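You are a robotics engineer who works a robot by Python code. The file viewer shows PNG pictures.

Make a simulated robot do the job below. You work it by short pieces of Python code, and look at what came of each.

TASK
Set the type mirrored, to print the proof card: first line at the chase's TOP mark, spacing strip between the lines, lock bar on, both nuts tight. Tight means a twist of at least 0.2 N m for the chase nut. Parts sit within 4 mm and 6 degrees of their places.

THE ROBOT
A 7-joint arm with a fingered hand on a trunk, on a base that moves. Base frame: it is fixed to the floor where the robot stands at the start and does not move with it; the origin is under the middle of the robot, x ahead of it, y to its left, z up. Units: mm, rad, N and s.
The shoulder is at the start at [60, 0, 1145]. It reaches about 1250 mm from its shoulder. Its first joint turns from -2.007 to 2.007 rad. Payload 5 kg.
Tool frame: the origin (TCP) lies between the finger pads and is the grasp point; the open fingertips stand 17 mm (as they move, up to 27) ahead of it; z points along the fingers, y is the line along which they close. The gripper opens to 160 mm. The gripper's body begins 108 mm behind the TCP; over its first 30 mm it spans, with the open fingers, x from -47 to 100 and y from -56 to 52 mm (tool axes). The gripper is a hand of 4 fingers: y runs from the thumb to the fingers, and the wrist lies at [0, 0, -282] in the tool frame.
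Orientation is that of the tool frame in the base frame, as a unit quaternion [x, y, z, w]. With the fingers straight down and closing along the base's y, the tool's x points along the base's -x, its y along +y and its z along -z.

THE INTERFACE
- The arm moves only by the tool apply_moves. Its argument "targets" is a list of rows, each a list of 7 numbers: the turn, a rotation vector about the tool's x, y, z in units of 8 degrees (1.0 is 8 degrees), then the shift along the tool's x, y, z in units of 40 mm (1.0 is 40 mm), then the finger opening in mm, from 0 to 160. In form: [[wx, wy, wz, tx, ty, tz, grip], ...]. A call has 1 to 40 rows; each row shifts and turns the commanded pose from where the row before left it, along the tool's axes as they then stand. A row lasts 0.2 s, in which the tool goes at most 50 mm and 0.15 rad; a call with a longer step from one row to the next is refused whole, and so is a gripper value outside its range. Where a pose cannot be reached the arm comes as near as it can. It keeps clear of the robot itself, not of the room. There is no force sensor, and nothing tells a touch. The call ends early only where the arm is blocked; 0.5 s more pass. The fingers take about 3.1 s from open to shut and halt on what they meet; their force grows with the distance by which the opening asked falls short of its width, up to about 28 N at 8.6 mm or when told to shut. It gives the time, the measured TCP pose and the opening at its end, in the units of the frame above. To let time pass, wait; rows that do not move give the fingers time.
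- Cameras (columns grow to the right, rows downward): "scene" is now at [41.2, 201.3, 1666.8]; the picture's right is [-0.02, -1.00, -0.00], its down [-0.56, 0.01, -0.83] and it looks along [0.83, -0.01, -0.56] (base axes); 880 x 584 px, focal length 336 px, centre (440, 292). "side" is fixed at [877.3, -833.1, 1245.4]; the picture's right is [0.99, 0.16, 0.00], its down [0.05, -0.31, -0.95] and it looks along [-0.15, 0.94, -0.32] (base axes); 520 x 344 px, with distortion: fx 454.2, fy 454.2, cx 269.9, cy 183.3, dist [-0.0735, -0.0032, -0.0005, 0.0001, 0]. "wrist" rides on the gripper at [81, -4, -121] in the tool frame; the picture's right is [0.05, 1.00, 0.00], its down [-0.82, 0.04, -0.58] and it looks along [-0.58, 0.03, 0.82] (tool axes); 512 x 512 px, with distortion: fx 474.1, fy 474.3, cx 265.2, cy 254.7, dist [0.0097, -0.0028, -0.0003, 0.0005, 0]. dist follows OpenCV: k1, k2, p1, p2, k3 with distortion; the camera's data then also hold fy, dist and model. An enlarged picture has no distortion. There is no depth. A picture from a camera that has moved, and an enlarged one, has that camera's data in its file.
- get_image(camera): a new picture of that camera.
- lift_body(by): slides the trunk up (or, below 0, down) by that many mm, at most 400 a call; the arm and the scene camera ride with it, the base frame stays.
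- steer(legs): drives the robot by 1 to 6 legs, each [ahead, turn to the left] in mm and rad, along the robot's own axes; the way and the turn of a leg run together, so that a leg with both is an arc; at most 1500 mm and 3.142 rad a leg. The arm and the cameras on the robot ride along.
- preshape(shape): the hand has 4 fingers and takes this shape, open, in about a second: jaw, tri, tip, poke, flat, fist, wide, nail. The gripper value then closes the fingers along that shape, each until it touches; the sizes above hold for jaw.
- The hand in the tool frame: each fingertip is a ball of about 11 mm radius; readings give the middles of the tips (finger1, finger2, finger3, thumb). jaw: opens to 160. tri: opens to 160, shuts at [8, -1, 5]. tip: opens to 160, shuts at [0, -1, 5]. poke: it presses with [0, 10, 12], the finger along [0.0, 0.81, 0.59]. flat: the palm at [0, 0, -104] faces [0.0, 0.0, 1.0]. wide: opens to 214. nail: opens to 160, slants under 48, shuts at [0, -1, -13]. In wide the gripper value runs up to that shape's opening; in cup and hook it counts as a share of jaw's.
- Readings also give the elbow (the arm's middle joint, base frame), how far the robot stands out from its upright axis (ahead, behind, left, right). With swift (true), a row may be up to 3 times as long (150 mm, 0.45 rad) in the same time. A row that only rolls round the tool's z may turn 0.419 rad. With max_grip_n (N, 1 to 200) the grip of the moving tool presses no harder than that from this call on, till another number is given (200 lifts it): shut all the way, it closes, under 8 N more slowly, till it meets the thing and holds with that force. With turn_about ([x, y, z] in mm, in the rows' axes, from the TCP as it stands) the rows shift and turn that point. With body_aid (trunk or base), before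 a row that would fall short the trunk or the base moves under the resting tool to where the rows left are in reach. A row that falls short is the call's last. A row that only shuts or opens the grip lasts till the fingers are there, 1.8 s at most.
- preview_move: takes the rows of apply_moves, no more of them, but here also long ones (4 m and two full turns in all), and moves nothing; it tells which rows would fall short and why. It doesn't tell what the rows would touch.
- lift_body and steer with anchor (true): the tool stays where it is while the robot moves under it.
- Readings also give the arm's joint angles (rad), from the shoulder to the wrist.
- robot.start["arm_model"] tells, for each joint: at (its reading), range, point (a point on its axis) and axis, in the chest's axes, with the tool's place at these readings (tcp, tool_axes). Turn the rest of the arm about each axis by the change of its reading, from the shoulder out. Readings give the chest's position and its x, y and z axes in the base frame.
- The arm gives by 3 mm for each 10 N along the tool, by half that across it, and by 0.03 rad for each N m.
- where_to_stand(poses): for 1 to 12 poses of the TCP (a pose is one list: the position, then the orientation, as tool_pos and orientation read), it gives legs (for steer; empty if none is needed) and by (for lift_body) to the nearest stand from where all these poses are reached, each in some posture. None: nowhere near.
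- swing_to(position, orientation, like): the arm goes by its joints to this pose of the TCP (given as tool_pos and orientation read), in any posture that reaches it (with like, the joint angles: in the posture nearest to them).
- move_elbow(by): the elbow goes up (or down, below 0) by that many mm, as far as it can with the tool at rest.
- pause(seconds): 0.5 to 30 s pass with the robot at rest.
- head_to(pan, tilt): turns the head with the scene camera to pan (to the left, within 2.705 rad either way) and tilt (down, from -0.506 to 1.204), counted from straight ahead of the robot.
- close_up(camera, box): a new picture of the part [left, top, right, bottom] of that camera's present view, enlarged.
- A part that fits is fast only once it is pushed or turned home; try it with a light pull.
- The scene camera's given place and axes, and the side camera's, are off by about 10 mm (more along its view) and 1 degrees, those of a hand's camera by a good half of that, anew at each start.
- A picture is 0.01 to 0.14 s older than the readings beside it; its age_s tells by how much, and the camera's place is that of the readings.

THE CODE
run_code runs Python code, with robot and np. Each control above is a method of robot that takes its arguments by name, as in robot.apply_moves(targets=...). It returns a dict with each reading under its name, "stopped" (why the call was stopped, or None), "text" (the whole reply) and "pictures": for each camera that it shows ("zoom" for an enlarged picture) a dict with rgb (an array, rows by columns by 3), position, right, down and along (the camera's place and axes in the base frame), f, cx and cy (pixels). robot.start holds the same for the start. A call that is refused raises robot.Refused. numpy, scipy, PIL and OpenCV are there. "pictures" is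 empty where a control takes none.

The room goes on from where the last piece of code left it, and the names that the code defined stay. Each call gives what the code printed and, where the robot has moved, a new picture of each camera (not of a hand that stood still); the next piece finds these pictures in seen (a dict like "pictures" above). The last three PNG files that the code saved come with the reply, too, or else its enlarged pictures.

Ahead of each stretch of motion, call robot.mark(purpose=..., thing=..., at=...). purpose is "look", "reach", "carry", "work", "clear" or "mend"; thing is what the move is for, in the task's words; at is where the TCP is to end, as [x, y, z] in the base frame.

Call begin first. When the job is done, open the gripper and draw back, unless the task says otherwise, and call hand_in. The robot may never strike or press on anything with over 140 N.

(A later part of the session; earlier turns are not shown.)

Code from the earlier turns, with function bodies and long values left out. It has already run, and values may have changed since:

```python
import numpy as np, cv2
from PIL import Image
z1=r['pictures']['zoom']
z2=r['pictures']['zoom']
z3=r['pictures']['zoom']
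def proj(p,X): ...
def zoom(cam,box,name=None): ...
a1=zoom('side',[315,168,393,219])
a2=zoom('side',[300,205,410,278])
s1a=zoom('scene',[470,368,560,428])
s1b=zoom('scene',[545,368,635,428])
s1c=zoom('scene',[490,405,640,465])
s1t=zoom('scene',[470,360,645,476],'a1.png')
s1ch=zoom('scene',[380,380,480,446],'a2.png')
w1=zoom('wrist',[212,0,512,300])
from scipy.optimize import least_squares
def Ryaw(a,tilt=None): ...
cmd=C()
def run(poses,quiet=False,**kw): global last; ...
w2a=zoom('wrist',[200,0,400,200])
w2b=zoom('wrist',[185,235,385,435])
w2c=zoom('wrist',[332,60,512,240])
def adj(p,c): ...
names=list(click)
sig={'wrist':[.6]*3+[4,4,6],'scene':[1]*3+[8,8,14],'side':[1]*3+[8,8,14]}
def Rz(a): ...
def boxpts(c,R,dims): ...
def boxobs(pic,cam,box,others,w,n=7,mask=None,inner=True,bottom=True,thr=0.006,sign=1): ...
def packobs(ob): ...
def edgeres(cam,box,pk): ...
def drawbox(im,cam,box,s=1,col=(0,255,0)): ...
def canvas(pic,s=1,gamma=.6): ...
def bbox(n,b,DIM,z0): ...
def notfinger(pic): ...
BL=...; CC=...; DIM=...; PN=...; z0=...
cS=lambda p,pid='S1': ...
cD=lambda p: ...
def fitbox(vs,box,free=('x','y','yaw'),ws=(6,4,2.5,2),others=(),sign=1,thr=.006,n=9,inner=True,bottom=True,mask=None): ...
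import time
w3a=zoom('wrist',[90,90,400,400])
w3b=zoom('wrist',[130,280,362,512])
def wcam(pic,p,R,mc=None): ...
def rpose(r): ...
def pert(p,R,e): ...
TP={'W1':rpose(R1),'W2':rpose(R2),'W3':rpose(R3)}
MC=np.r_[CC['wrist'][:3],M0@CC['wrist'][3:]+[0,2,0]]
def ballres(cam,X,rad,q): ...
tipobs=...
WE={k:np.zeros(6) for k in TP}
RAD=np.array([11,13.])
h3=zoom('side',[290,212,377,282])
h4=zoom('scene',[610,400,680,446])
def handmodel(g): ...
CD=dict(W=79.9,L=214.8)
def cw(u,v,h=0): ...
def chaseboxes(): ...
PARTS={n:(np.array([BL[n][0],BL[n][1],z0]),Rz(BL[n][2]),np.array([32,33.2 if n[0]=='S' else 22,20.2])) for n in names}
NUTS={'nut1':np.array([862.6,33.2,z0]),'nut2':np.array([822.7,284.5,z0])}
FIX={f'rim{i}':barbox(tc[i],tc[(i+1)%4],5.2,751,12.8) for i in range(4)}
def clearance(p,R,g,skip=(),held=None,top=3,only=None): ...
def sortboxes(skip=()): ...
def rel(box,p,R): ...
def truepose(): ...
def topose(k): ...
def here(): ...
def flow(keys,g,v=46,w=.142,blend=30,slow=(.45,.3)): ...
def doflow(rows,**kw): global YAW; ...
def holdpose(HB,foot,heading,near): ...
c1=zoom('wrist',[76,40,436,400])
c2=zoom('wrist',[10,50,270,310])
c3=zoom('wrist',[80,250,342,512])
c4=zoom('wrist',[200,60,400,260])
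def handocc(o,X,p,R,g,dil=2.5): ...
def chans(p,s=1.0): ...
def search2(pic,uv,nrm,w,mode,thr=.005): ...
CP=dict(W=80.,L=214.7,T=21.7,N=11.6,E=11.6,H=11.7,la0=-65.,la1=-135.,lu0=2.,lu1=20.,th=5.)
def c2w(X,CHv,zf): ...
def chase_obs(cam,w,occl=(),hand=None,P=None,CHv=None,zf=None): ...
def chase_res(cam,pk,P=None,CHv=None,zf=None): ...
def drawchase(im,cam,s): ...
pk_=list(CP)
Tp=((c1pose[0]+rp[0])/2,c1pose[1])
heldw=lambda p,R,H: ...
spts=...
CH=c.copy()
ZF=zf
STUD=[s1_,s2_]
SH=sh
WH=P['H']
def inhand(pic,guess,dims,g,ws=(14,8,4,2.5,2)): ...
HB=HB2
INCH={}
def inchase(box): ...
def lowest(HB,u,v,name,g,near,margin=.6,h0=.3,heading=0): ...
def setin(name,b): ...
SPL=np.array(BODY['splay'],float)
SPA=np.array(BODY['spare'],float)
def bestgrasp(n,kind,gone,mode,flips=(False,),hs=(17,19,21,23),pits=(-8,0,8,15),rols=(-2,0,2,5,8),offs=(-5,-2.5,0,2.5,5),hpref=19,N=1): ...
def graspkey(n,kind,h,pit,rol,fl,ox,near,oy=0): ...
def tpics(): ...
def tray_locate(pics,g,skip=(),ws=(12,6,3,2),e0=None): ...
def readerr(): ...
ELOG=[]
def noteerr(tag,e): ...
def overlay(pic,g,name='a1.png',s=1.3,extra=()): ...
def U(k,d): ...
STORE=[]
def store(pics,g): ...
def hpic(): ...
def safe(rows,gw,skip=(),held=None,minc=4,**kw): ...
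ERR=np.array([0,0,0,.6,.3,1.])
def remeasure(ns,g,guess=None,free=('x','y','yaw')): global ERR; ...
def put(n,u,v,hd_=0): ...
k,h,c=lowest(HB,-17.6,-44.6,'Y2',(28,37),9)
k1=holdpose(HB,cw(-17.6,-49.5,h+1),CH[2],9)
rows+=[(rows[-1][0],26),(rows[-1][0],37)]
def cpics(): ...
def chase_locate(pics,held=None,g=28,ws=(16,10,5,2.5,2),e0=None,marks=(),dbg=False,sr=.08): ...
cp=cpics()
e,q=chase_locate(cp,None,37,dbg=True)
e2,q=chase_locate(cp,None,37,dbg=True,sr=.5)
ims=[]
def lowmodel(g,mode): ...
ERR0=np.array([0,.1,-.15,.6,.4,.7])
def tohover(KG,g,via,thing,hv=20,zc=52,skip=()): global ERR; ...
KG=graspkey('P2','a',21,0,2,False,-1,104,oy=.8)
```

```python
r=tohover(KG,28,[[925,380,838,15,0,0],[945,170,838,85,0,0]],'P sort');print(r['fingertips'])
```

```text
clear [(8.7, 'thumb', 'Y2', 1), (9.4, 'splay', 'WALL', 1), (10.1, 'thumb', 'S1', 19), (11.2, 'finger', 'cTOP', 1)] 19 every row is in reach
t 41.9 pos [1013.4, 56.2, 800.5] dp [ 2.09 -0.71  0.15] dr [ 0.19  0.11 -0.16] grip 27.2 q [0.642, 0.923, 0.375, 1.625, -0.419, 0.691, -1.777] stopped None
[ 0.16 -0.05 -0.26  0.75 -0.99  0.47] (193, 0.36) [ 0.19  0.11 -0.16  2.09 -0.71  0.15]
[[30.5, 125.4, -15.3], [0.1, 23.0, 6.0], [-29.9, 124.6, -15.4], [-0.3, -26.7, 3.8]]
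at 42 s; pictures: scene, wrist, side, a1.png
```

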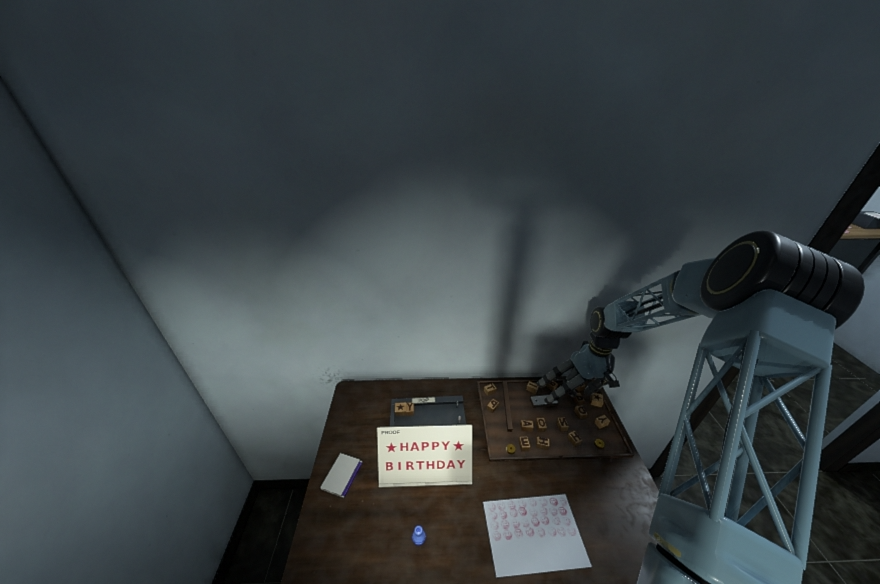

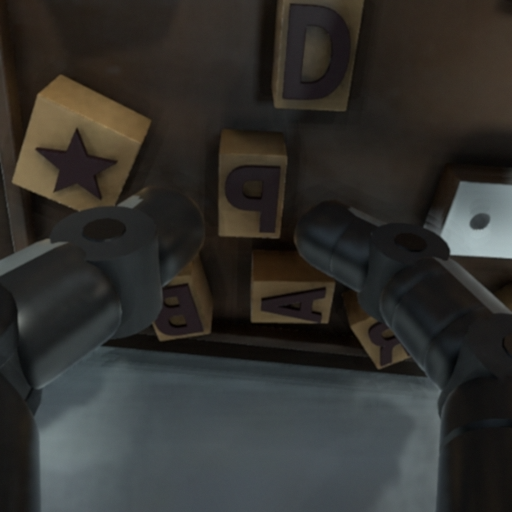

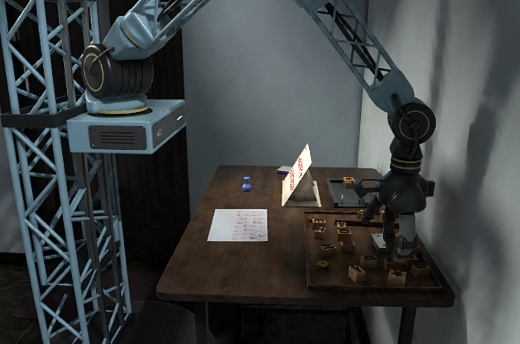

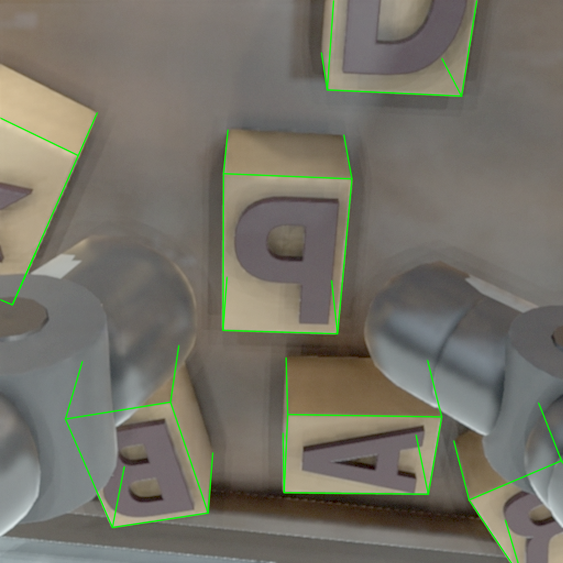

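```python
def pickcarry(n,KG,g,gc,via,foot,near,thing,minc=4,zc=52,f=8):
    global HB,ERR
    d=sortboxes()[n][2] if n in names else PARTS[n][2];HB=(*rel(PARTS[n],*topose(KG)),d)
    # test the carry first, from the grasp pose
    kp=holdpose(HB,cw(*foot),CH[2],near)
    rows=flow([KG],g,v=12,slow=(.7,.5));rows+=[(rows[-1][0],g),(rows[-1][0],gc)]
    r=doflow(rows,max_grip_n=f);print(r['fingertips'])
    if r['stopped'] or r['grip_width']<gc+.8: raise RuntimeError('no hold')
    HB,x,q=inhand(hpic(),HB,d,r['grip_width']);print('in hand',x,q)
    if np.abs(x[:3]).max()>6 or np.abs(x[3:]).max()>4: raise RuntimeError('held askew')
    kp=holdpose(HB,cw(*foot),CH[2],near);ERR=ERR0.copy();h=here()
    robot.mark(purpose='carry',thing=thing,at=[float(v) for v in kp[:3]-[0,0,foot[2]]])
    r=safe(flow([U(h,zc)]+via+[U(kp,36),kp],gc),r['grip_width'],[n],HB,minc=minc)
    return r
def atchase(n,g,marks=(),show_=True):
    global ERR,HB
    cp=cpics();hb=hpic()
    HB,x_,q2=inhand(hb,HB,HB[2],g,ws=(10,5,2.5,2))
    e,q=chase_locate(cp,HB,g,e0=(readerr()+ERR0)/2,marks=marks);ERR=e;noteerr('chase',e)
    print('err',e,q,'read',readerr());print('hand',x_,q2,'held at',inchase(heldw(*truepose(),HB)))
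    pic=zoom('wrist',[36,0,476,440]);cam=wcam(pic,*truepose());im=canvas(pic,1.5,.5);drawchase(im,cam,1.5)
    for m in INCH: drawbox(im,cam,PARTS[m],1.5)
    drawbox(im,cam,heldw(*truepose(),HB),1.5,(0,255,255));Image.fromarray(im).save('a1.png')
    return cp,hb
r=pickcarry('P2',KG,28,16,[[955,160,838,50,0,1],[935,390,838,-50,0,2]],(-18,-101.5,17),-81,'P sort')
atchase('P2',r['grip_width'],marks=['S2','Y2']);
```

```text
t 43.9 pos [1012.9, 56.2, 780.4] dp [ 1.74 -2.09 -0.17] dr [-0.11 -0.1  -0.15] grip 19.0 q [0.625, 0.949, 0.356, 1.623, -0.435, 0.663, -1.761] stopped None
[[30.3, 113.9, -6.7], [0.1, 19.6, 6.2], [-29.7, 115.0, -8.0], [0.6, -21.3, 4.0]]
in hand [ 0.98 -0.48  0.02 -0.24  1.27 -1.42] (78, 0.26)
clear [(5.6, 'held', 'cTOP', 26), (8.3, 'spare', 'stud2', 26), (10.3, 'spare', 'bar', 1), (11.7, 'thumb', 'S1', 1)] 26 every row is in reach
t 49.7 pos [928.9, 529.2, 797.4] dp [ 1.53 -0.79  0.68] dr [-0.06  0.13  0.28] grip 18.6 q [-0.735, 0.908, -0.517, 1.759, 0.6, 0.642, 1.41] stopped None
err [-0.09  0.16  0.25  2.67 -2.05  2.75] (83, 0.37) read [-0.06  0.13  0.28  1.53 -0.79  0.68]
hand [-0.08  2.3   0.51 -0.32  0.01  0.02] (64, 0.39) held at [ -15.87 -104.31   19.05    0.02    2.25   -0.14]
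at 50 s; pictures: scene, wrist, side, a1.png
```

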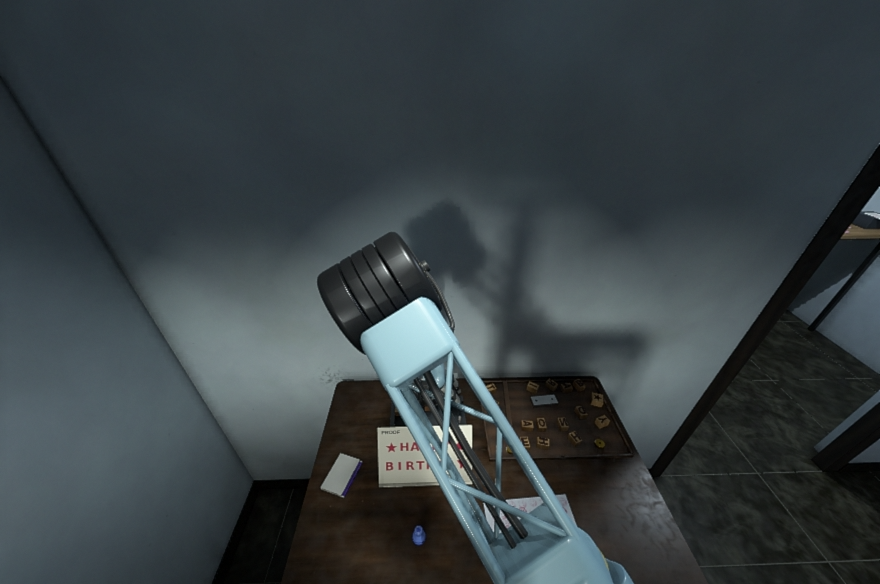

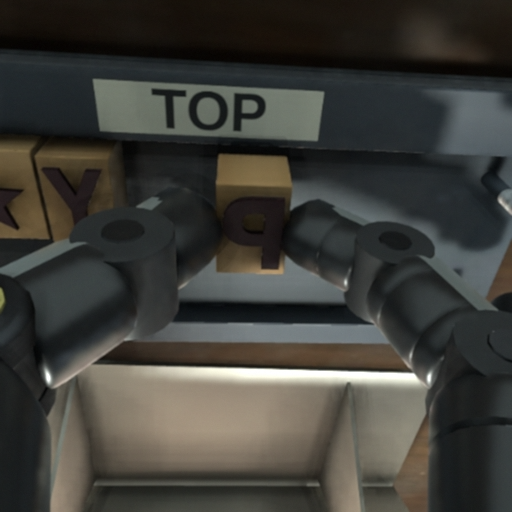

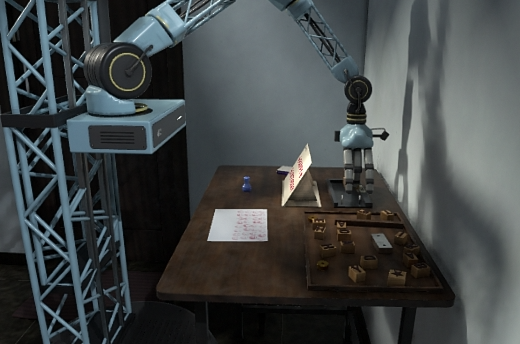

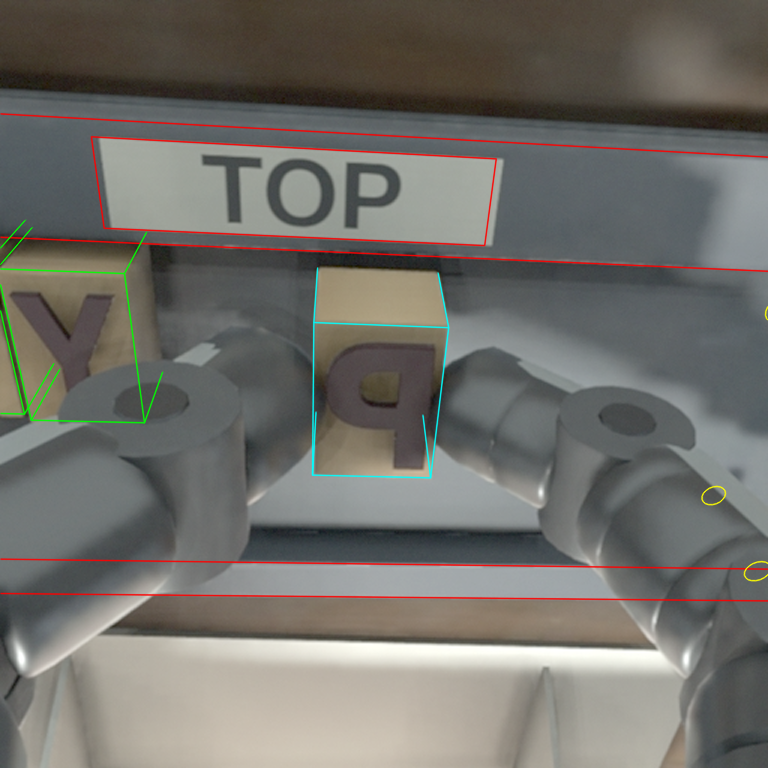

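```python
cp=cpics();cpA=(cp,cmd.p.copy(),cmd.R.copy(),rpose(last),HB,dict(PARTS),list(INCH))
for mk in ((),('S2','Y2')):
    e,q=chase_locate(cp,HB,19,dbg=True,marks=mk,e0=ERR0);print(e,q)
e=np.r_[readerr()[:3],1.2,-.6,.7]
pic=zoom('wrist',[0,0,512,512]);cam=wcam(pic,*pert(cmd.p,cmd.R,e));im=canvas(pic,2,.5);drawchase(im,cam,2)
for m in INCH: drawbox(im,cam,PARTS[m],2)
Image.fromarray(im[:760]).save('a1.png')
```

```text
{0: (7, -0.2), 9: (6, -0.0), 10: (6, 0.1), 11: (4, -0.1)}
{0: (8, -0.1), 9: (4, 0.1), 10: (4, 0.1), 12: (4, -0.1)}
{2: (5, 0.6), 3: (4, -0.4)}
{2: (6, 0.6), 3: (5, -0.5)}
[-0.07  0.16  0.27  2.47 -0.81  2.78] (69, 0.24)
{0: (7, -0.3), 9: (7, 0.1), 10: (6, 0.1)}
{0: (8, -0.3), 9: (4, 0.1), 10: (4, -0.0)}
{2: (5, 0.7), 3: (4, -0.3)}
{2: (6, 0.7), 3: (5, -0.4)}
[-0.09  0.16  0.26  2.66 -2.06  2.75] (82, 0.34)
at 50 s; pictures: a1.png
```

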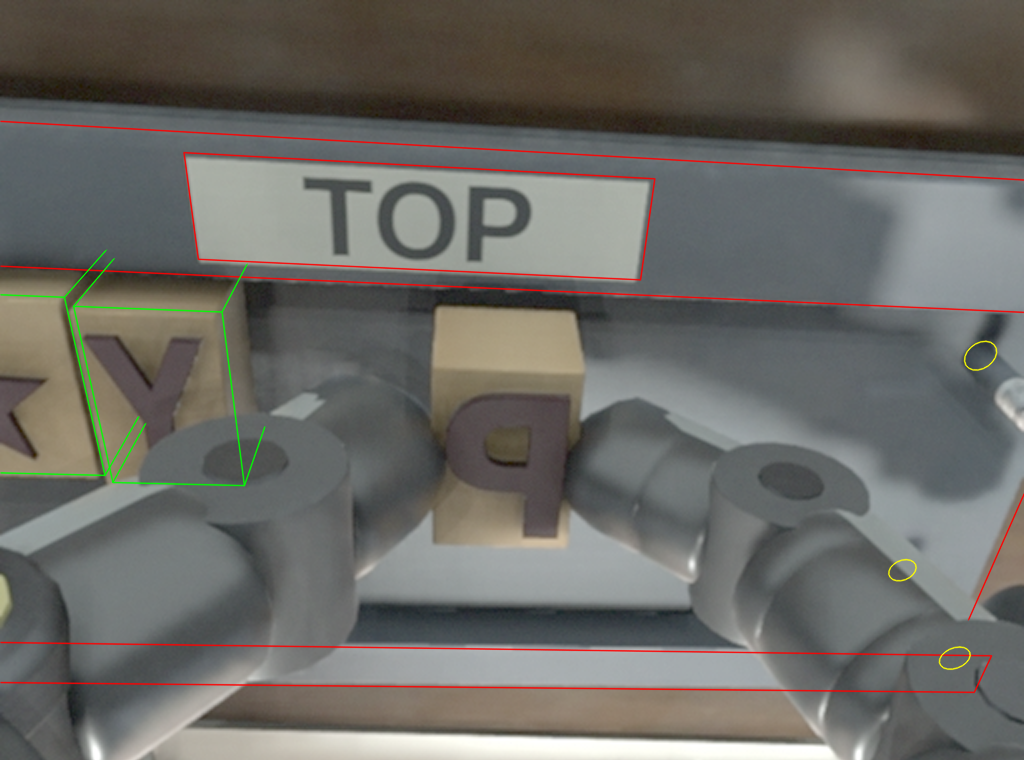

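```python
WVIEWS=[dict(pics=[w1],p=TP['W1'][0],R=TP['W1'][1],blocks=names,g=160,chase=False),dict(pics=[w2a,w2b,w2c],p=TP['W2'][0],R=TP['W2'][1],blocks=names,g=60,chase=False,nf=True),
        dict(pics=[w3a,w3b],p=TP['W3'][0],R=TP['W3'][1],blocks=names,g=40,chase=False)]
WVIEWS+=[dict(pics=a,p=b,R=c,blocks=d,g=g,chase=False) for a,b,c,d,g in STORE]
HB_S2=(np.array([1.,-.6,28.]),Ryaw(0).T,np.array([32,33.2,20.3]))
WVIEWS+=[dict(pics=[c1,c2,c3,c4],p=Tp[0],R=Tp[1],blocks=[],g=28,chase=True,occ=[heldw(Tp[0],Tp[1],HB_S2)]),
         dict(pics=cpA[0],p=(cpA[1]+cpA[3][0])/2,R=cpA[3][1],blocks=[],g=19,chase=True,occ=[heldw(cpA[1],cpA[2],HB),PARTS['S2'],PARTS['Y2']])]
FV=[(s1t,'scene',0),(s1a,'scene',0),(s1b,'scene',0),(s1c,'scene',0),(z1,'scene',1),(a2,'side',None),(z3,'side',None)]
FVC=[(s1ch,'scene',0),(a1,'side',None),(z2,'scene',1)]
def gn(res,x,iters=3):
    for it in range(iters):
        r0,npri=res(x);J=np.empty((len(r0),len(x)))
        for j in range(len(x)):
            y=x.copy();y[j]+=1e-3;J[:,j]=(res(y)[0]-r0)/1e-3
        dx=np.zeros(len(x))
        for k in range(6):
            rr=r0+J@dx;wt=1/np.sqrt(1+(rr/.8)**2);wt[-npri:]=1
            H=J.T@(J*wt[:,None])+1e-6*np.eye(len(x));dx=-np.linalg.solve(H,J.T@(wt*r0))
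        x=x+dx
    return x,np.sqrt(np.diag(np.linalg.inv(H))),r0
def bigba(ws=(5,2.5)):
    global z0,DIM,MC,BL,RAD,CH,ZF,SH,STUD,WH
    nv=len(WVIEWS);lay={};x=[]
    def add(k,v): lay[k]=slice(len(x),len(x)+np.size(v));x.extend(np.ravel(v))
    add('z0',z0);add('dim',DIM);add('rad',RAD);add('mc',MC);add('scene',CC['scene']);add('side',CC['side']);add('pn',[PN['S1'],PN['S0']]);add('we',[v.get('e',np.zeros(6)) for v in WVIEWS])
    add('bl',[BL[n] for n in names]);add('ch',np.r_[CH,ZF]);add('cp',[CP[k] for k in pk_]);add('st',np.r_[STUD[0],STUD[1],SH]);x=np.array(x,float);cp0=x[lay['cp']].copy()
    def getc(x):
        mc=x[lay['mc']];we=x[lay['we']].reshape(-1,6);pn=x[lay['pn']].reshape(2,6);cs={}
        for pic,c,k in FV+FVC: cs[id(pic)]=adj(pic,x[lay[c]]+(0 if k is None else pn[k]))
        ps=[pert(v['p'],v['R'],e) for v,e in zip(WVIEWS,we)]
        for v,(p,R) in zip(WVIEWS,ps):
            for pic in v['pics']: cs[id(pic)]=wcam(pic,p,R,mc)
        return cs,ps
    for pic in [f[0] for f in FV+FVC]+sum([v['pics'] for v in WVIEWS],[]): chans(pic)
    for w in ws:
        cs,ps=getc(x);B=x[lay['bl']].reshape(-1,3);bx={n:bbox(n,b,x[lay['dim']],x[0]) for n,b in zip(names,B)};P=dict(zip(pk_,x[lay['cp']]));ch=x[lay['ch']];OB=[];OC=[]
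        def addb(pic,pres,mk):
            cam=cs[id(pic)];rows=[]
            for n in pres:
                if (bx[n][0]-cam['position'])@cam['along']<50: continue
                ob=boxobs(cam,cam,bx[n],[bx[m] for m in pres if m!=n],w if mk is not None else min(w,3),n=4,mask=mk,thr=.005)
                if len(ob)>3: rows+=[(names.index(n),*o) for o in ob]
            if rows: OB.append((pic,*[np.array([r[i] for r in rows]) for i in range(6)]))
        for pic,c,k in FV: addb(pic,names,None)
        for pic,c,k in FVC: OC.append((pic,chase_obs(cs[id(pic)],w,[FIX['card']],None,P,ch[:3],ch[3])))
        for v,(p,R) in zip(WVIEWS,ps):
            for pic in v['pics']:
                o=cs[id(pic)]['position']
                addb(pic,v['blocks'],notfinger(pic) if v.get('nf') else (lambda X,uv:~handocc(o,X,p,R,v['g'])))
                if v['chase']: OC.append((pic,chase_obs(cs[id(pic)],w+3*(w>3),v['occ'],(p,R,v['g']),P,ch[:3],ch[3])))
        OC=[o for o in OC if o[1] is not None];sp_pics={2:c3,4:s1ch,5:a1}
        def res(x):
            cs,ps=getc(x);D=x[lay['dim']];V=np.array([boxpts(*bbox(n,b,D,x[0])) for n,b in zip(names,x[lay['bl']].reshape(-1,3))]);P=dict(zip(pk_,x[lay['cp']]));ch=x[lay['ch']];st=x[lay['st']];mc=x[lay['mc']];rad=x[lay['rad']]
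            out=[((proj(cs[id(pic)],V[b,i]+s[:,None]*(V[b,j]-V[b,i]))-q)*nr).sum(1)/1.3 for pic,b,i,j,s,q,nr in OB]
            out+=[chase_res(cs[id(pic)],pk,P,ch[:3],ch[3]) for pic,pk in OC]
            out+=[(proj(cs[id(sp_pics[i])],c2w([*st[2*k:2*k+2],st[4]*t],ch[:3],ch[3]))[0]-uv) for i,k,t,uv in spts]
            out+=[ballres(wcam(pic,np.zeros(3),np.eye(3),mc),X,rad[k],q)/1. for pic,pid,X,k,q in tipobs]
            pri=np.concatenate([mc/np.array([.7]*3+[5]*3),(rad-[11,13])/.5,x[lay['scene']]/sig['scene'],x[lay['side']]/sig['side'],x[lay['pn']]/np.tile([.08]*3+[1]*3,2),x[lay['we']]/np.tile([.08]*3+[.6]*3,nv),(x[lay['cp']]-cp0)/1.])
            return np.concatenate(out+[pri]),len(pri)
        x,sd,r0=gn(res,x,2)
        print(len(r0),np.median(np.abs(r0)))
    for k in ('z0','dim','rad','mc','scene','side','ch','cp','st'): print(k,x[lay[k]],'+-',sd[lay[k]])
    print(x[lay['we']].reshape(-1,6))
    return x,lay
t0=time.time();xb,lay=bigba();print(time.time()-t0)
```

```text
4124 0.2726192514649928
4200 0.26202127570879385
z0 [755.63] +- [0.85]
dim [31.93 22.   33.34 20.51] +- [0.05 0.04 0.1  0.05]
rad [10.85 12.74] +- [0.32 0.32]
mc [-0.19  0.22 -0.64 -0.41  3.35  2.04] +- [0.05 0.07 0.07 0.38 0.36 0.85]
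scene [-1.1   0.03 -0.32  2.14 -1.67 12.79] +- [0.08 0.09 0.07 1.55 1.5  1.49]
side [-0.16 -0.17 -0.69  8.69  8.91 -6.8 ] +- [0.03 0.07 0.04 1.37 1.07 1.49]
ch [929.96 633.97   9.2  756.83] +- [0.5  0.47 0.08 0.87]
cp [  80.02  215.05   21.9    11.59   11.85   11.88  -54.35 -124.84    2.76   18.99    5.07] +- [0.13 0.26 0.07 0.1  0.28 0.16 0.16 0.19 0.06 0.06 0.96]
st [ -13.79 -194.48  -65.91 -194.89   27.75] +- [0.2  0.36 0.21 0.35 0.25]
[[-0.    0.05 -0.05  0.22  0.13 -0.31]
 [ 0.    0.08  0.1  -0.69 -0.1  -0.67]
 [-0.02  0.02 -0.    0.41  0.08 -0.57]
 [ 0.02  0.01 -0.01 -0.21  0.33  0.33]
 [-0.01  0.01 -0.02  0.03 -0.54 -0.32]
 [-0.1   0.02  0.02 -0.01  0.19 -0.12]
 [-0.02  0.03 -0.03  0.18 -0.05  1.7 ]]
13.70150113105774
at 50 s; pictures: none, as the robot has not moved
```

```python
p3,R3m=pert(*TP['W3'],WE['W3']);TL=np.array([[30,123.8,-14.3],[0,30.3,6],[-30,123.6,-14.2],[0,-34,3.8]])
def arcobs(cam,X,rad,angs,w=5):
    d=X-cam['position'];D=np.linalg.norm(d);d=d/D;e1=cam['right']-d*(d@cam['right']);e1/=np.linalg.norm(e1);e2=np.cross(d,e1)
    t=np.radians(angs);uv=proj(cam,X+rad*(np.cos(t)[:,None]*e1+np.sin(t)[:,None]*e2));nr=uv-proj(cam,X);nr/=np.linalg.norm(nr,axis=1)[:,None]
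    q,ok,b=search2(cam,uv,nr,w,0,thr=.003);return q[ok]
ext=[(h3,'side',TL[0],0,arcobs(cD(h3),p3+R3m@TL[0],10.5,np.arange(30,165,15),3)),(h3,'side',TL[1],0,arcobs(cD(h3),p3+R3m@TL[1],10.5,np.array([25,40,52,128,140,152,165]),3)),
     (h4,'scene',TL[3],1,arcobs(cS(h4),p3+R3m@TL[3],12.5,np.arange(50,190,15),5))]
import inspect
src=None
FVX=ext
def bigba2(x,ws=(2.5,)):
    pass
# add the outlines by wrapping the solver
_gn=gn
def gn(res,x,iters=3):
    def res2(x):
        r0,npri=res(x);v=WVIEWS[2];p,R=pert(v['p'],v['R'],x[lay['we']].reshape(-1,6)[2]);pn=x[lay['pn']].reshape(2,6);rad=x[lay['rad']]
        ex=[ballres(adj(pic,x[lay[c]]+(pn[0] if c=='scene' else 0)),p+R@X,rad[k]-.2,q)/.6 for pic,c,X,k,q in ext]
        return np.concatenate(ex+[r0]),npri
    x,sd,r0=_gn(res2,x,iters);print(r0[:sum(len(e[4]) for e in ext)]*.6);return x,sd,r0
xb,lay=bigba()
```

```text
[-0.72 -0.24 -0.01  0.07  0.14  0.08  0.03 -0.04 -0.43  0.09  0.49  0.47 -0.31  0.28  0.31  0.6   0.35 -0.05 -0.08 -0.28 -0.16 -0.28 -0.16 -0.4 ]
4148 0.2725886182297008
[-0.75 -0.27 -0.04  0.04  0.11  0.05 -0.   -0.07 -0.46  0.04  0.47  0.46 -0.32  0.27  0.38  0.65  0.38 -0.03 -0.09 -0.3  -0.19 -0.32 -0.2  -0.43]
4220 0.2600787738162096
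z0 [754.34] +- [0.49]
dim [31.9  21.98 33.32 20.49] +- [0.04 0.04 0.1  0.05]
rad [10.84 12.91] +- [0.25 0.23]
mc [-0.17  0.24 -0.68 -1.13  3.46  3.48] +- [0.05 0.07 0.06 0.25 0.32 0.46]
scene [-1.09  0.01 -0.36  2.28 -0.08 14.84] +- [0.08 0.09 0.07 1.53 1.33 1.26]
side [-0.15 -0.23 -0.69 10.21 10.33 -5.32] +- [0.03 0.06 0.04 1.19 0.75 1.35]
ch [929.7  633.56   9.25 755.56] +- [0.48 0.44 0.07 0.52]
cp [  79.91  214.76   21.88   11.57   11.84   11.87  -54.27 -124.68    2.76   18.97    5.06] +- [0.13 0.24 0.07 0.1  0.28 0.16 0.15 0.17 0.06 0.06 0.96]
st [ -13.76 -194.21  -65.81 -194.61   27.71] +- [0.2  0.34 0.2  0.33 0.25]
[[-0.    0.05 -0.05  0.17  0.21 -0.4 ]
 [ 0.    0.09  0.1  -0.81 -0.07 -0.66]
 [-0.01  0.03 -0.    0.23  0.   -0.42]
 [ 0.03  0.01 -0.01  0.48  0.08  0.29]
 [-0.01  0.01 -0.02 -0.26 -0.53 -0.31]
 [-0.11  0.02  0.02 -0.44  0.35 -0.13]
 [-0.03  0.04 -0.04  0.55  0.    1.7 ]]
at 50 s; pictures: none, as the robot has not moved
```

```python
Bn=xb[lay['bl']].reshape(-1,3);dsh=np.r_[np.mean([Bn[i][:2]-BL[n][:2] for i,n in enumerate(names)],0),xb[0]-z0];print(dsh)
old={n:inchase(PARTS[n]) for n in INCH}
z0=xb[0];MC=xb[lay['mc']].copy();CC['scene']=xb[lay['scene']].copy();CC['side']=xb[lay['side']].copy();PN['S1'],PN['S0']=xb[lay['pn']].reshape(2,6).copy()
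CH=xb[lay['ch']][:3].copy();ZF=xb[lay['ch']][3];CP.update(dict(zip(pk_,xb[lay['cp']])));st=xb[lay['st']];STUD=[st[:2].copy(),st[2:4].copy()];SH=st[4];WH=CP['H'];CD.update(W=CP['W'],L=CP['L'])
for i,n in enumerate(names):
    BL[n]=Bn[i].copy()
    if n not in INCH: PARTS[n]=(np.array([*Bn[i][:2],z0]),Rz(Bn[i][2]),PARTS[n][2])
for n,o in old.items(): put(n,o[0],o[1]+.6,0)
for n in('strip','bar'): PARTS[n]=(PARTS[n][0]+dsh,*PARTS[n][1:])
for n in NUTS: NUTS[n]=NUTS[n]+dsh
for n in FIX: FIX[n]=(FIX[n][0]+dsh,*FIX[n][1:])
atchase('P2',19)
for n in('Y2','S2'):
    cam=wcam(cp[0],*truepose());b,q=fitbox([cam],sortboxes()[n],ws=(8,4,2),others=[PARTS[m] for m in INCH if m!=n]+[chaseboxes()['cTOP']],n=11,thr=.003,mask=lambda X,uv:~handocc(cam['position'],X,*truepose(),19));print(n,inchase(b),q)
k,h,c=lowest(HB,-17.8,-100.5,'P2',(19,27),-81,h0=.2);print(k,h,c)
```

```text
[-0.79 -0.27 -0.71]
err [-0.08  0.15  0.25  1.35 -0.4   2.12] (68, 0.13) read [-0.06  0.13  0.28  1.53 -0.79  0.68]
hand [ 0.17  0.1  -0.15  0.61 -0.02 -0.46] (63, 0.38) held at [ -15.78 -103.08   19.23   -0.02    2.36    0.03]
Y2 [-18.4  -46.76   0.    -0.22   0.     0.  ] (32, 0.28)
S2 [-17.98 -18.87   0.     0.34   0.     0.  ] (9, 0.03)
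[927.29 531.98 781.07 -80.47   1.94   3.07] 1.4000000000000001 (0.6, 'thumb', 'Y2')
at 50 s; pictures: a1.png
```

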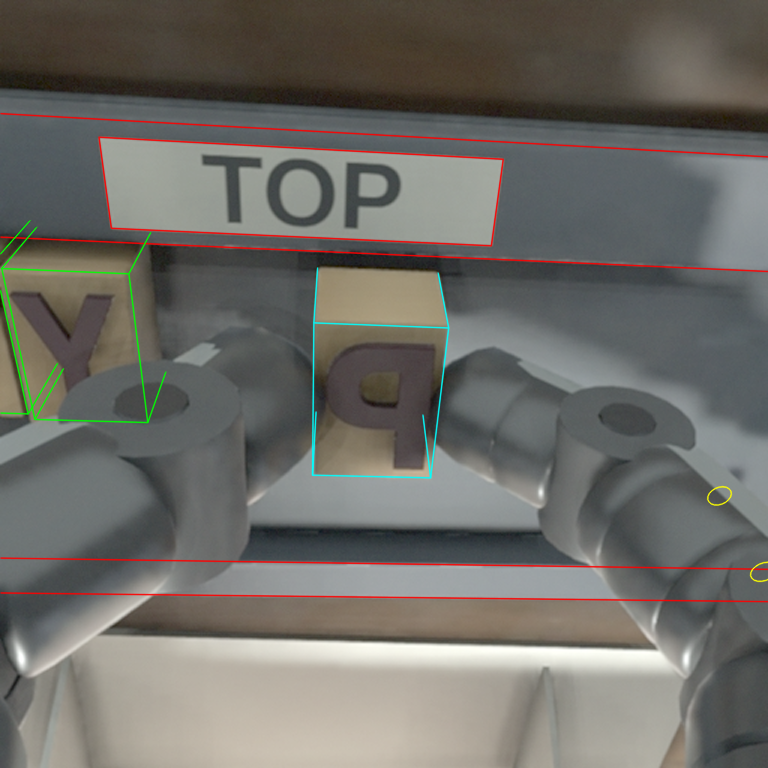

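```python
k,h,c=lowest(HB,-17.8,-102.3,'P2',(19,27),-81,h0=.4);print(k,h,clearance(*topose(k),27,skip=['P2'],top=4))
rows=flow([k],16,v=10,slow=(.7,.5));rows+=[(rows[-1][0],16),(rows[-1][0],27)]
r=doflow(rows);put('P2',-17.8,-102.3)
remeasure(['P2','Y2'],27)
for mode in('both','mid'): print(bestgrasp('P1','b',list(INCH),mode,hpref=22.5,hs=(21,22.5),rols=(0,2,4))[0])
```

```text
[927.57 530.21 780.07 -80.47   1.94   3.07] 0.4 [(1.7, 'spare', 'cTOP'), (1.9, 'thumb', 'Y2'), (3.8, 'spare', 'stud2'), (3.8, 'thumb', 'cFLOOR')]
t 52.0 pos [928.3, 530.3, 779.0] dp [ 2.07 -0.31  1.05] dr [-0.08  0.18 -0.04] grip 26.7 q [-0.716, 0.949, -0.503, 1.719, 0.6, 0.681, 1.417] stopped None
err [-0.11  0.18 -0.07  2.16 -0.18  1.55] (71, 0.3)
P2 [ -17.37 -102.57    0.      0.29    0.      0.  ] (101, 0.48)
Y2 [-18.44 -47.49   0.    -0.     0.     0.  ] (3, 0.0)
(2.5, False, 22.5, 0, 2, 0, [(2.8, 'spare', 'strip'), (3.5, 'thumb', 'rim2'), (7.3, 'thumb', 'tray')])
(2.5, False, 22.5, 0, 2, 0, [(3.5, 'thumb', 'rim2'), (7.3, 'thumb', 'tray'), (8.7, 'mid', 'strip')])
at 52 s; pictures: scene, wrist, side, a1.png
```

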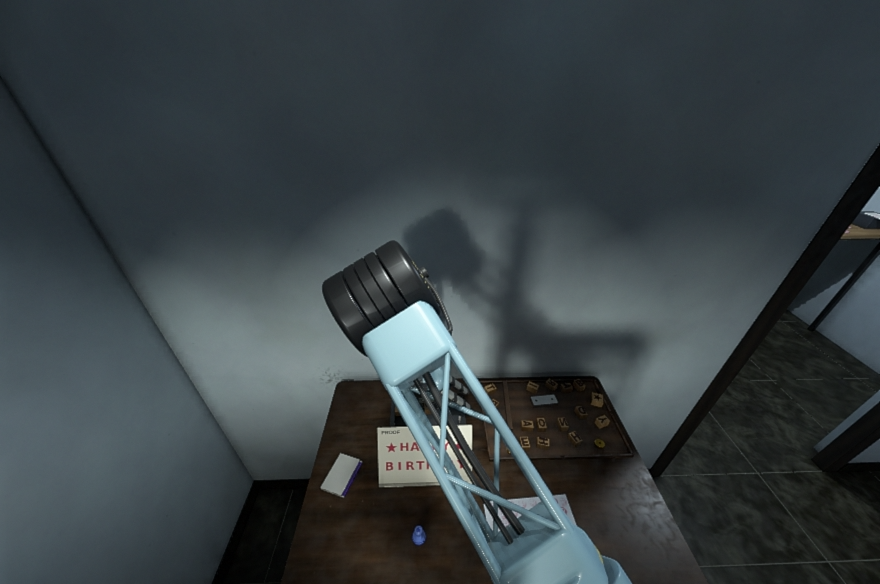

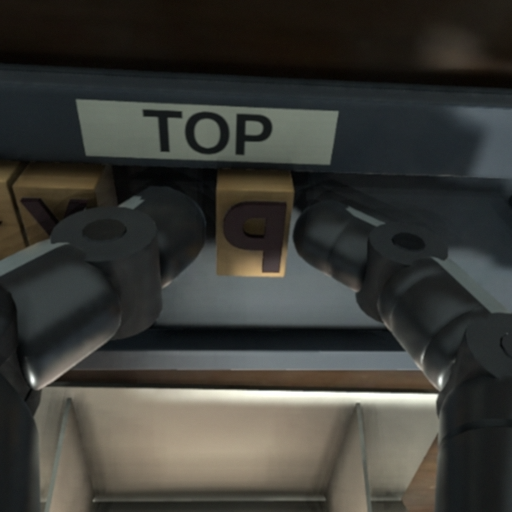

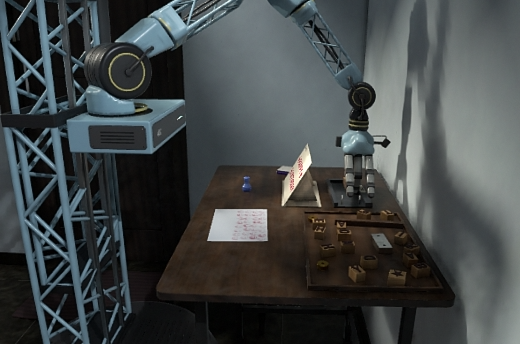

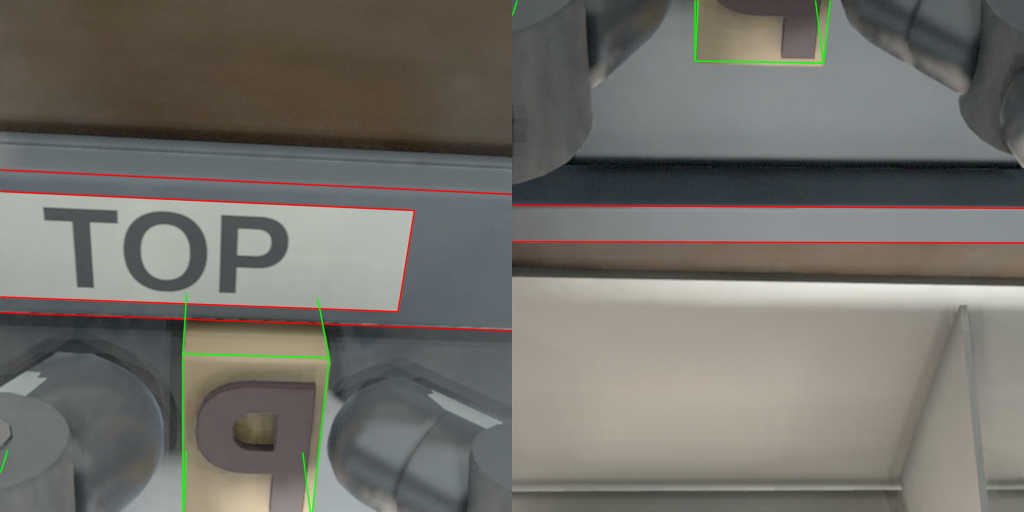

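```python
ERR0=np.array([0,.1,-.1,1.2,0,1.])
KG=graspkey('P1','b',22.5,0,2,False,0,-35)
r=tohover(KG,38,[],'P sort',zc=50)
```

```text
clear [(0.5, 'thumb', 'Y2', 1), (4.5, 'spare', 'stud2', 1), (9.1, 'finger', 'P2', 1), (10.7, 'spare', 'cTOP', 1)] 9 every row is in reach
t 54.3 pos [958.2, 328.8, 801.3] dp [ 2.15 -0.44  0.47] dr [-0.11 -0.07 -0.2 ] grip 38.0 q [-0.251, 0.801, -0.271, 1.869, 0.358, 0.489, 0.464] stopped None
[-0.39  0.08 -0.12  2.34  0.28 -0.08] (301, 0.45) [-0.11 -0.07 -0.2   2.15 -0.44  0.47]
at 54 s; pictures: scene, wrist, side, a1.png
```

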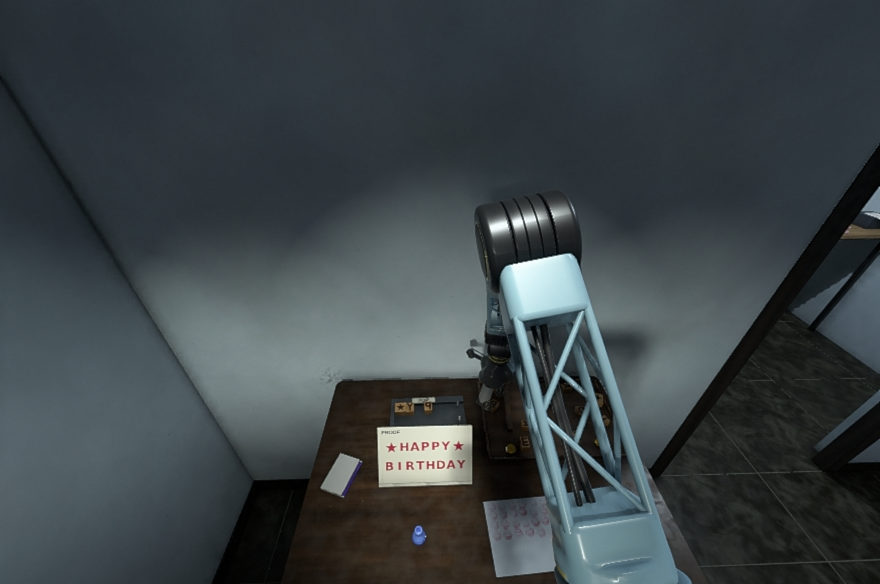

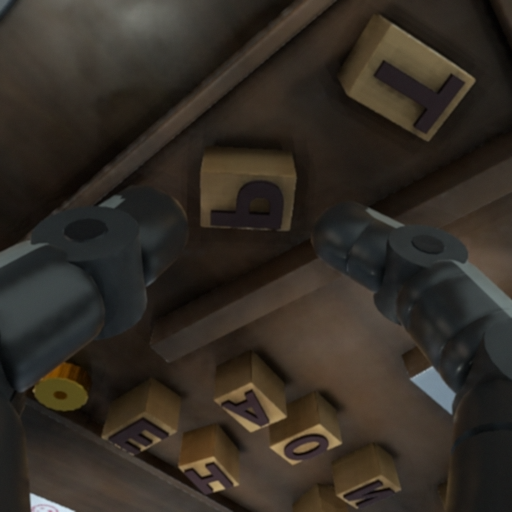

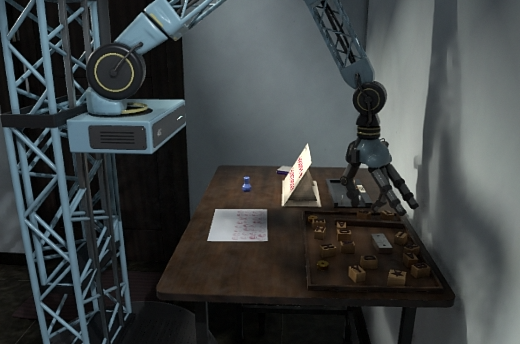

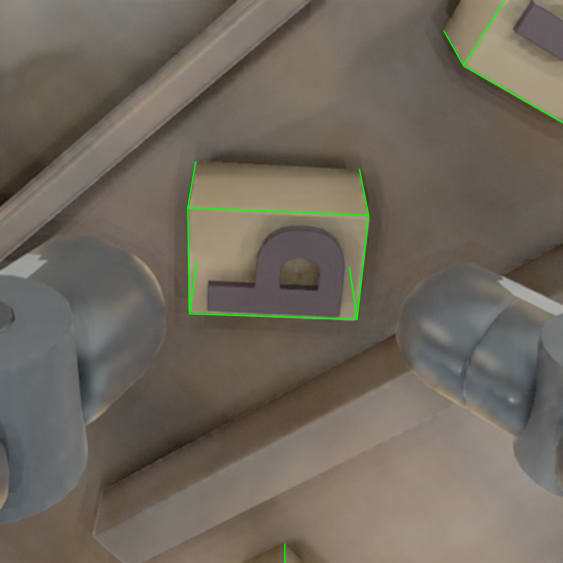

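```python
r=pickcarry('P1',KG,38,26,[],(-17.8,-131,17),9,'P sort')
atchase('P1',r['grip_width']);
```

```text
t 56.2 pos [956.6, 327.6, 782.2] dp [ 1.69 -1.36  0.29] dr [-0.14 -0.03 -0.27] grip 29.0 q [-0.229, 0.827, -0.246, 1.873, 0.372, 0.457, 0.447] stopped None
[[30.7, 113.9, -5.3], [-0.2, 23.6, 6.5], [-29.8, 110.6, -4.4], [0.0, -26.8, 3.9]]
in hand [-0.56 -1.06  0.83  1.75 -0.28 -0.04] (72, 0.57)
clear [(4.1, 'splay', 'WALL', 5), (5.5, 'held', 'cTOP', 9), (6.4, 'held', 'P2', 9), (10.5, 'held', 'rim2', 1)] 9 every row is in reach
t 58.5 pos [934.4, 499.1, 798.8] dp [ 1.9  -0.49 -0.19] dr [ 0.23 -0.07 -0.06] grip 29.0 q [-0.346, 0.81, -0.08, 1.813, 0.154, 0.492, 0.093] stopped None
err [ 0.18 -0.08 -0.05  0.49  0.03 -0.2 ] (67, 0.19) read [ 0.23 -0.07 -0.06  1.9  -0.49 -0.19]
hand [ 0.18  0.05  0.16  0.14  0.02 -0.19] (69, 0.62) held at [ -18.44 -130.62   16.     -0.1     0.02    0.2 ]
at 58 s; pictures: scene, wrist, side, a1.png
```

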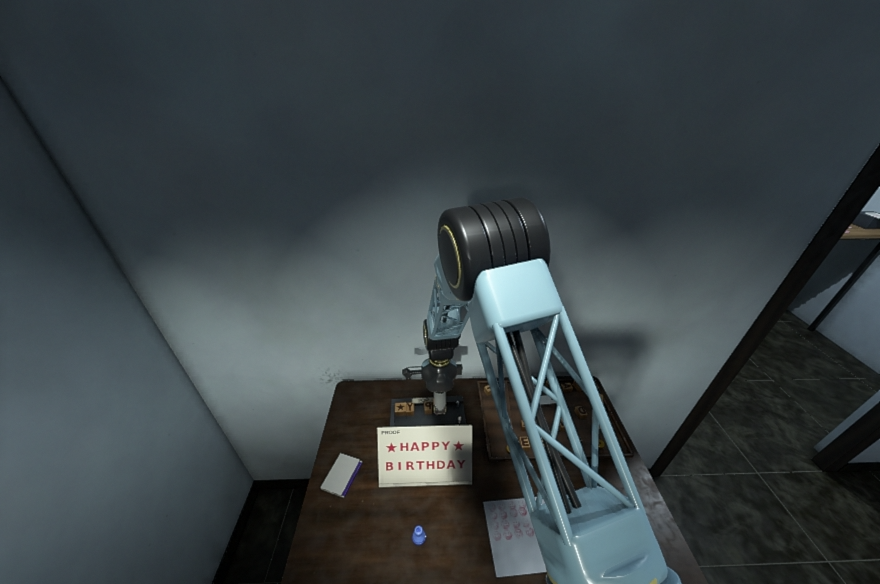

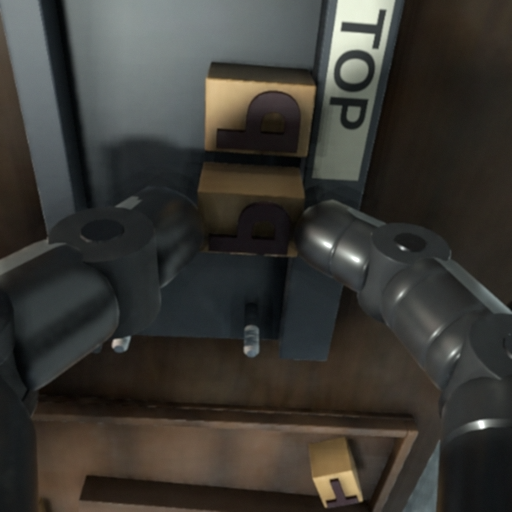

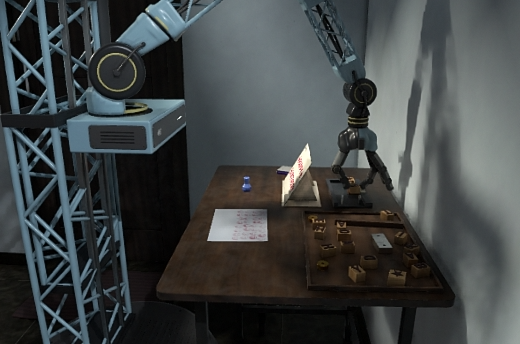

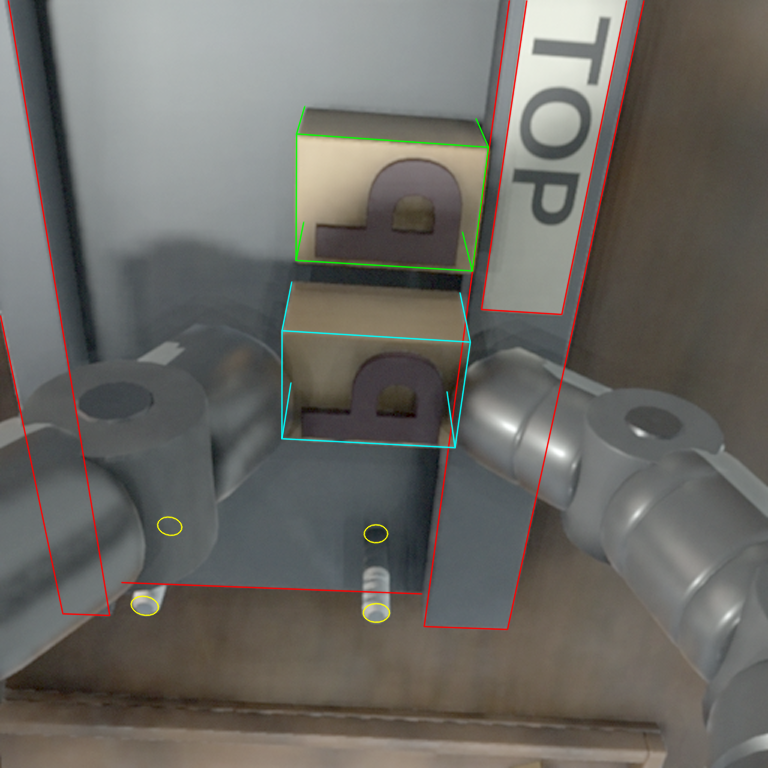

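```python
k1,h,c=lowest(HB,-17.7,-127.5,'P1',(28,37),9,margin=.9);print(h,c)
k=holdpose(HB,cw(-17.7,-89.2,h),CH[2],9)
rows=flow([k1,k],26,v=9,blend=3,slow=(.7,.4));rows+=[(rows[-1][0],26),(rows[-1][0],37)]
r=doflow(rows);put('P1',-17.7,-89.2);put('P2',-17.4,-67.2);put('Y2',-18.4,-45.2);put('S2',-17.2,-17.5)
remeasure(['P1','P2','Y2'],37)
for mode in('both','mid'): print(bestgrasp('A1','a',list(INCH),mode,hpref=20,hs=(19.5,21,22.5),rols=(-2,0,2,4))[0])
```

```text
3.1 (0.9, 'finger', 'cTOP')
t 61.5 pos [927.6, 540.4, 786.7] dp [ 1.02 -0.29  0.6 ] dr [ 0.04 -0.17 -0.17] grip 36.5 q [-0.419, 0.846, -0.094, 1.773, 0.157, 0.499, 0.157] stopped None
err [-0.11 -0.2  -0.19  0.76  0.98  0.27] (83, 0.3)
P1 [-16.69 -89.76   0.     0.19   0.     0.  ] (81, 0.95)
P2 [-17.16 -67.11   0.     0.2    0.     0.  ] (67, 1.07)
Y2 [-18.56 -44.88   0.     0.32   0.     0.  ] (27, 1.05)
(2.1999999999999997, False, 22.5, 0, 0, 0, [(2.9, 'thumb', 'rim1'), (7.7, 'spare', 'D'), (7.9, 'mid', 'Y1')])
(2.1999999999999997, False, 22.5, 0, 0, 0, [(2.9, 'thumb', 'rim1'), (7.9, 'mid', 'Y1'), (8.5, 'thumb', 'WALL')])
at 61 s; pictures: scene, wrist, side, a1.png
```

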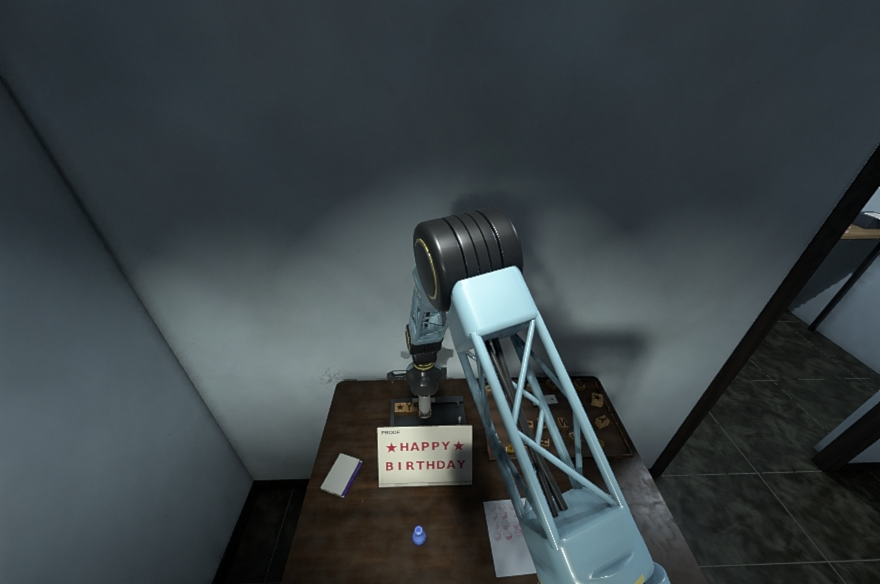

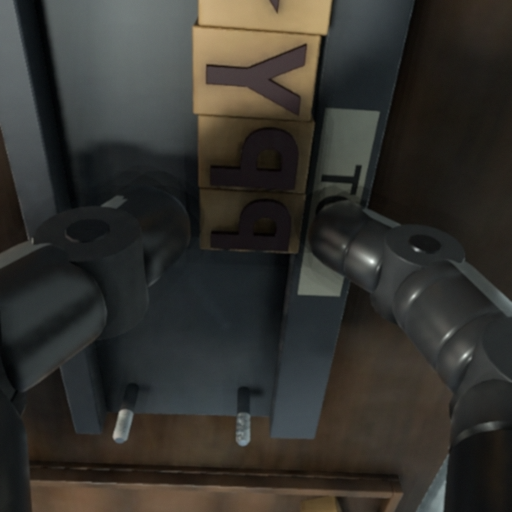

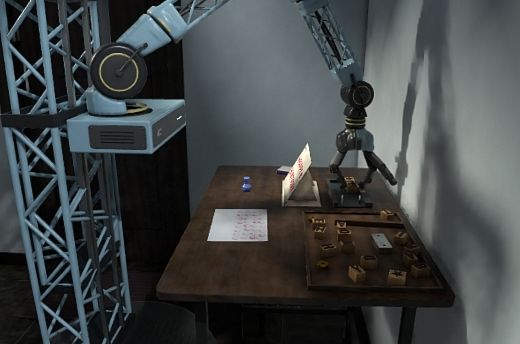

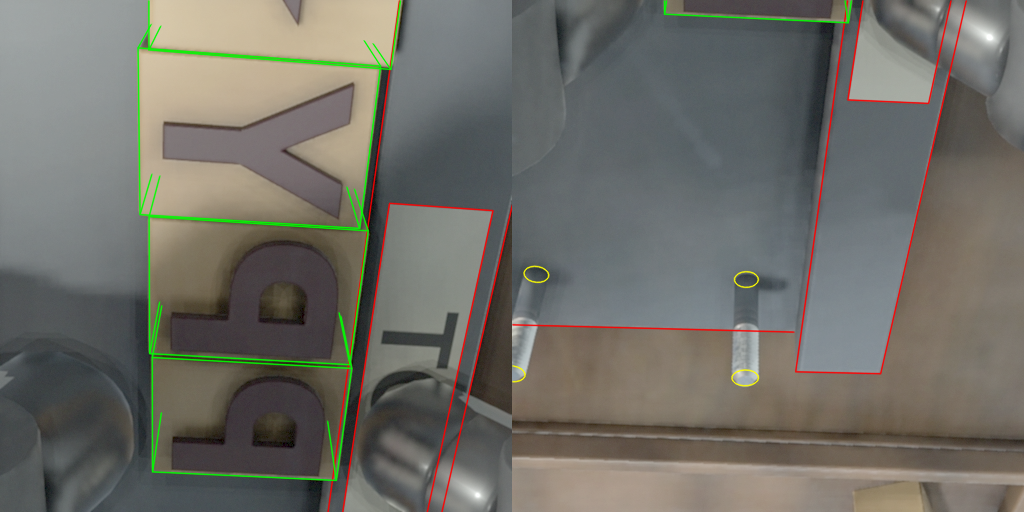

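```python
KG=graspkey('A1','a',22.3,0,0.5,False,0,-165,oy=.5);print(KG,clearance(*topose(KG),27,skip=['A1'],only=lowmodel(27,'both'),top=4))
def tohover(KG,g,via,thing,hv=20,zc=52,skip=(),back=0,minc=4):
    global ERR
    ERR=ERR0.copy();h=here()
    robot.mark(purpose='reach',thing=thing,at=[float(v) for v in KG[:3]])
    r=safe(flow([U(h,zc)]+via+[U(KG,hv+35)-[back,0,0,0,0,0],U(KG,hv)],lambda s:cmd.g if s<.12 else g),g,skip,minc=minc)
    tp=tpics();e,q=tray_locate(tp,g,e0=(readerr()+ERR0)/2);print(e,q,readerr());ERR=e;noteerr('hover',e);store(tp,g);overlay(tp[0],g,s=1.1);return r
r=tohover(KG,27,[[930,390,838,-50,0,0],[970,200,838,-145,0,0]],'A sort',back=12)
```

```text
[1051.14   85.56  781.64 -165.11   -0.      0.5 ] [(2.8, 'thumb', 'rim1'), (7.9, 'spare', 'D'), (8.1, 'thumb', 'tray'), (8.2, 'mid', 'Y1')]
clear [(6.8, 'thumb', 'P1', 1), (7.1, 'splay', 'WALL', 1), (8.5, 'thumb', 'WALL', 26), (10.8, 'thumb', 'P2', 1)] 26 every row is in reach
t 67.2 pos [1051.9, 83.2, 801.1] dp [ 1.96 -2.36  0.46] dr [-0.02  0.17  0.12] grip 26.5 q [-0.166, 1.093, -0.768, 1.532, 0.892, 0.906, 2.077] stopped None
[ 0.22 -0.01  0.08  0.85 -1.52 -0.82] (236, 0.43) [-0.02  0.17  0.12  1.96 -2.36  0.46]
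at 67 s; pictures: scene, wrist, side, a1.png
```

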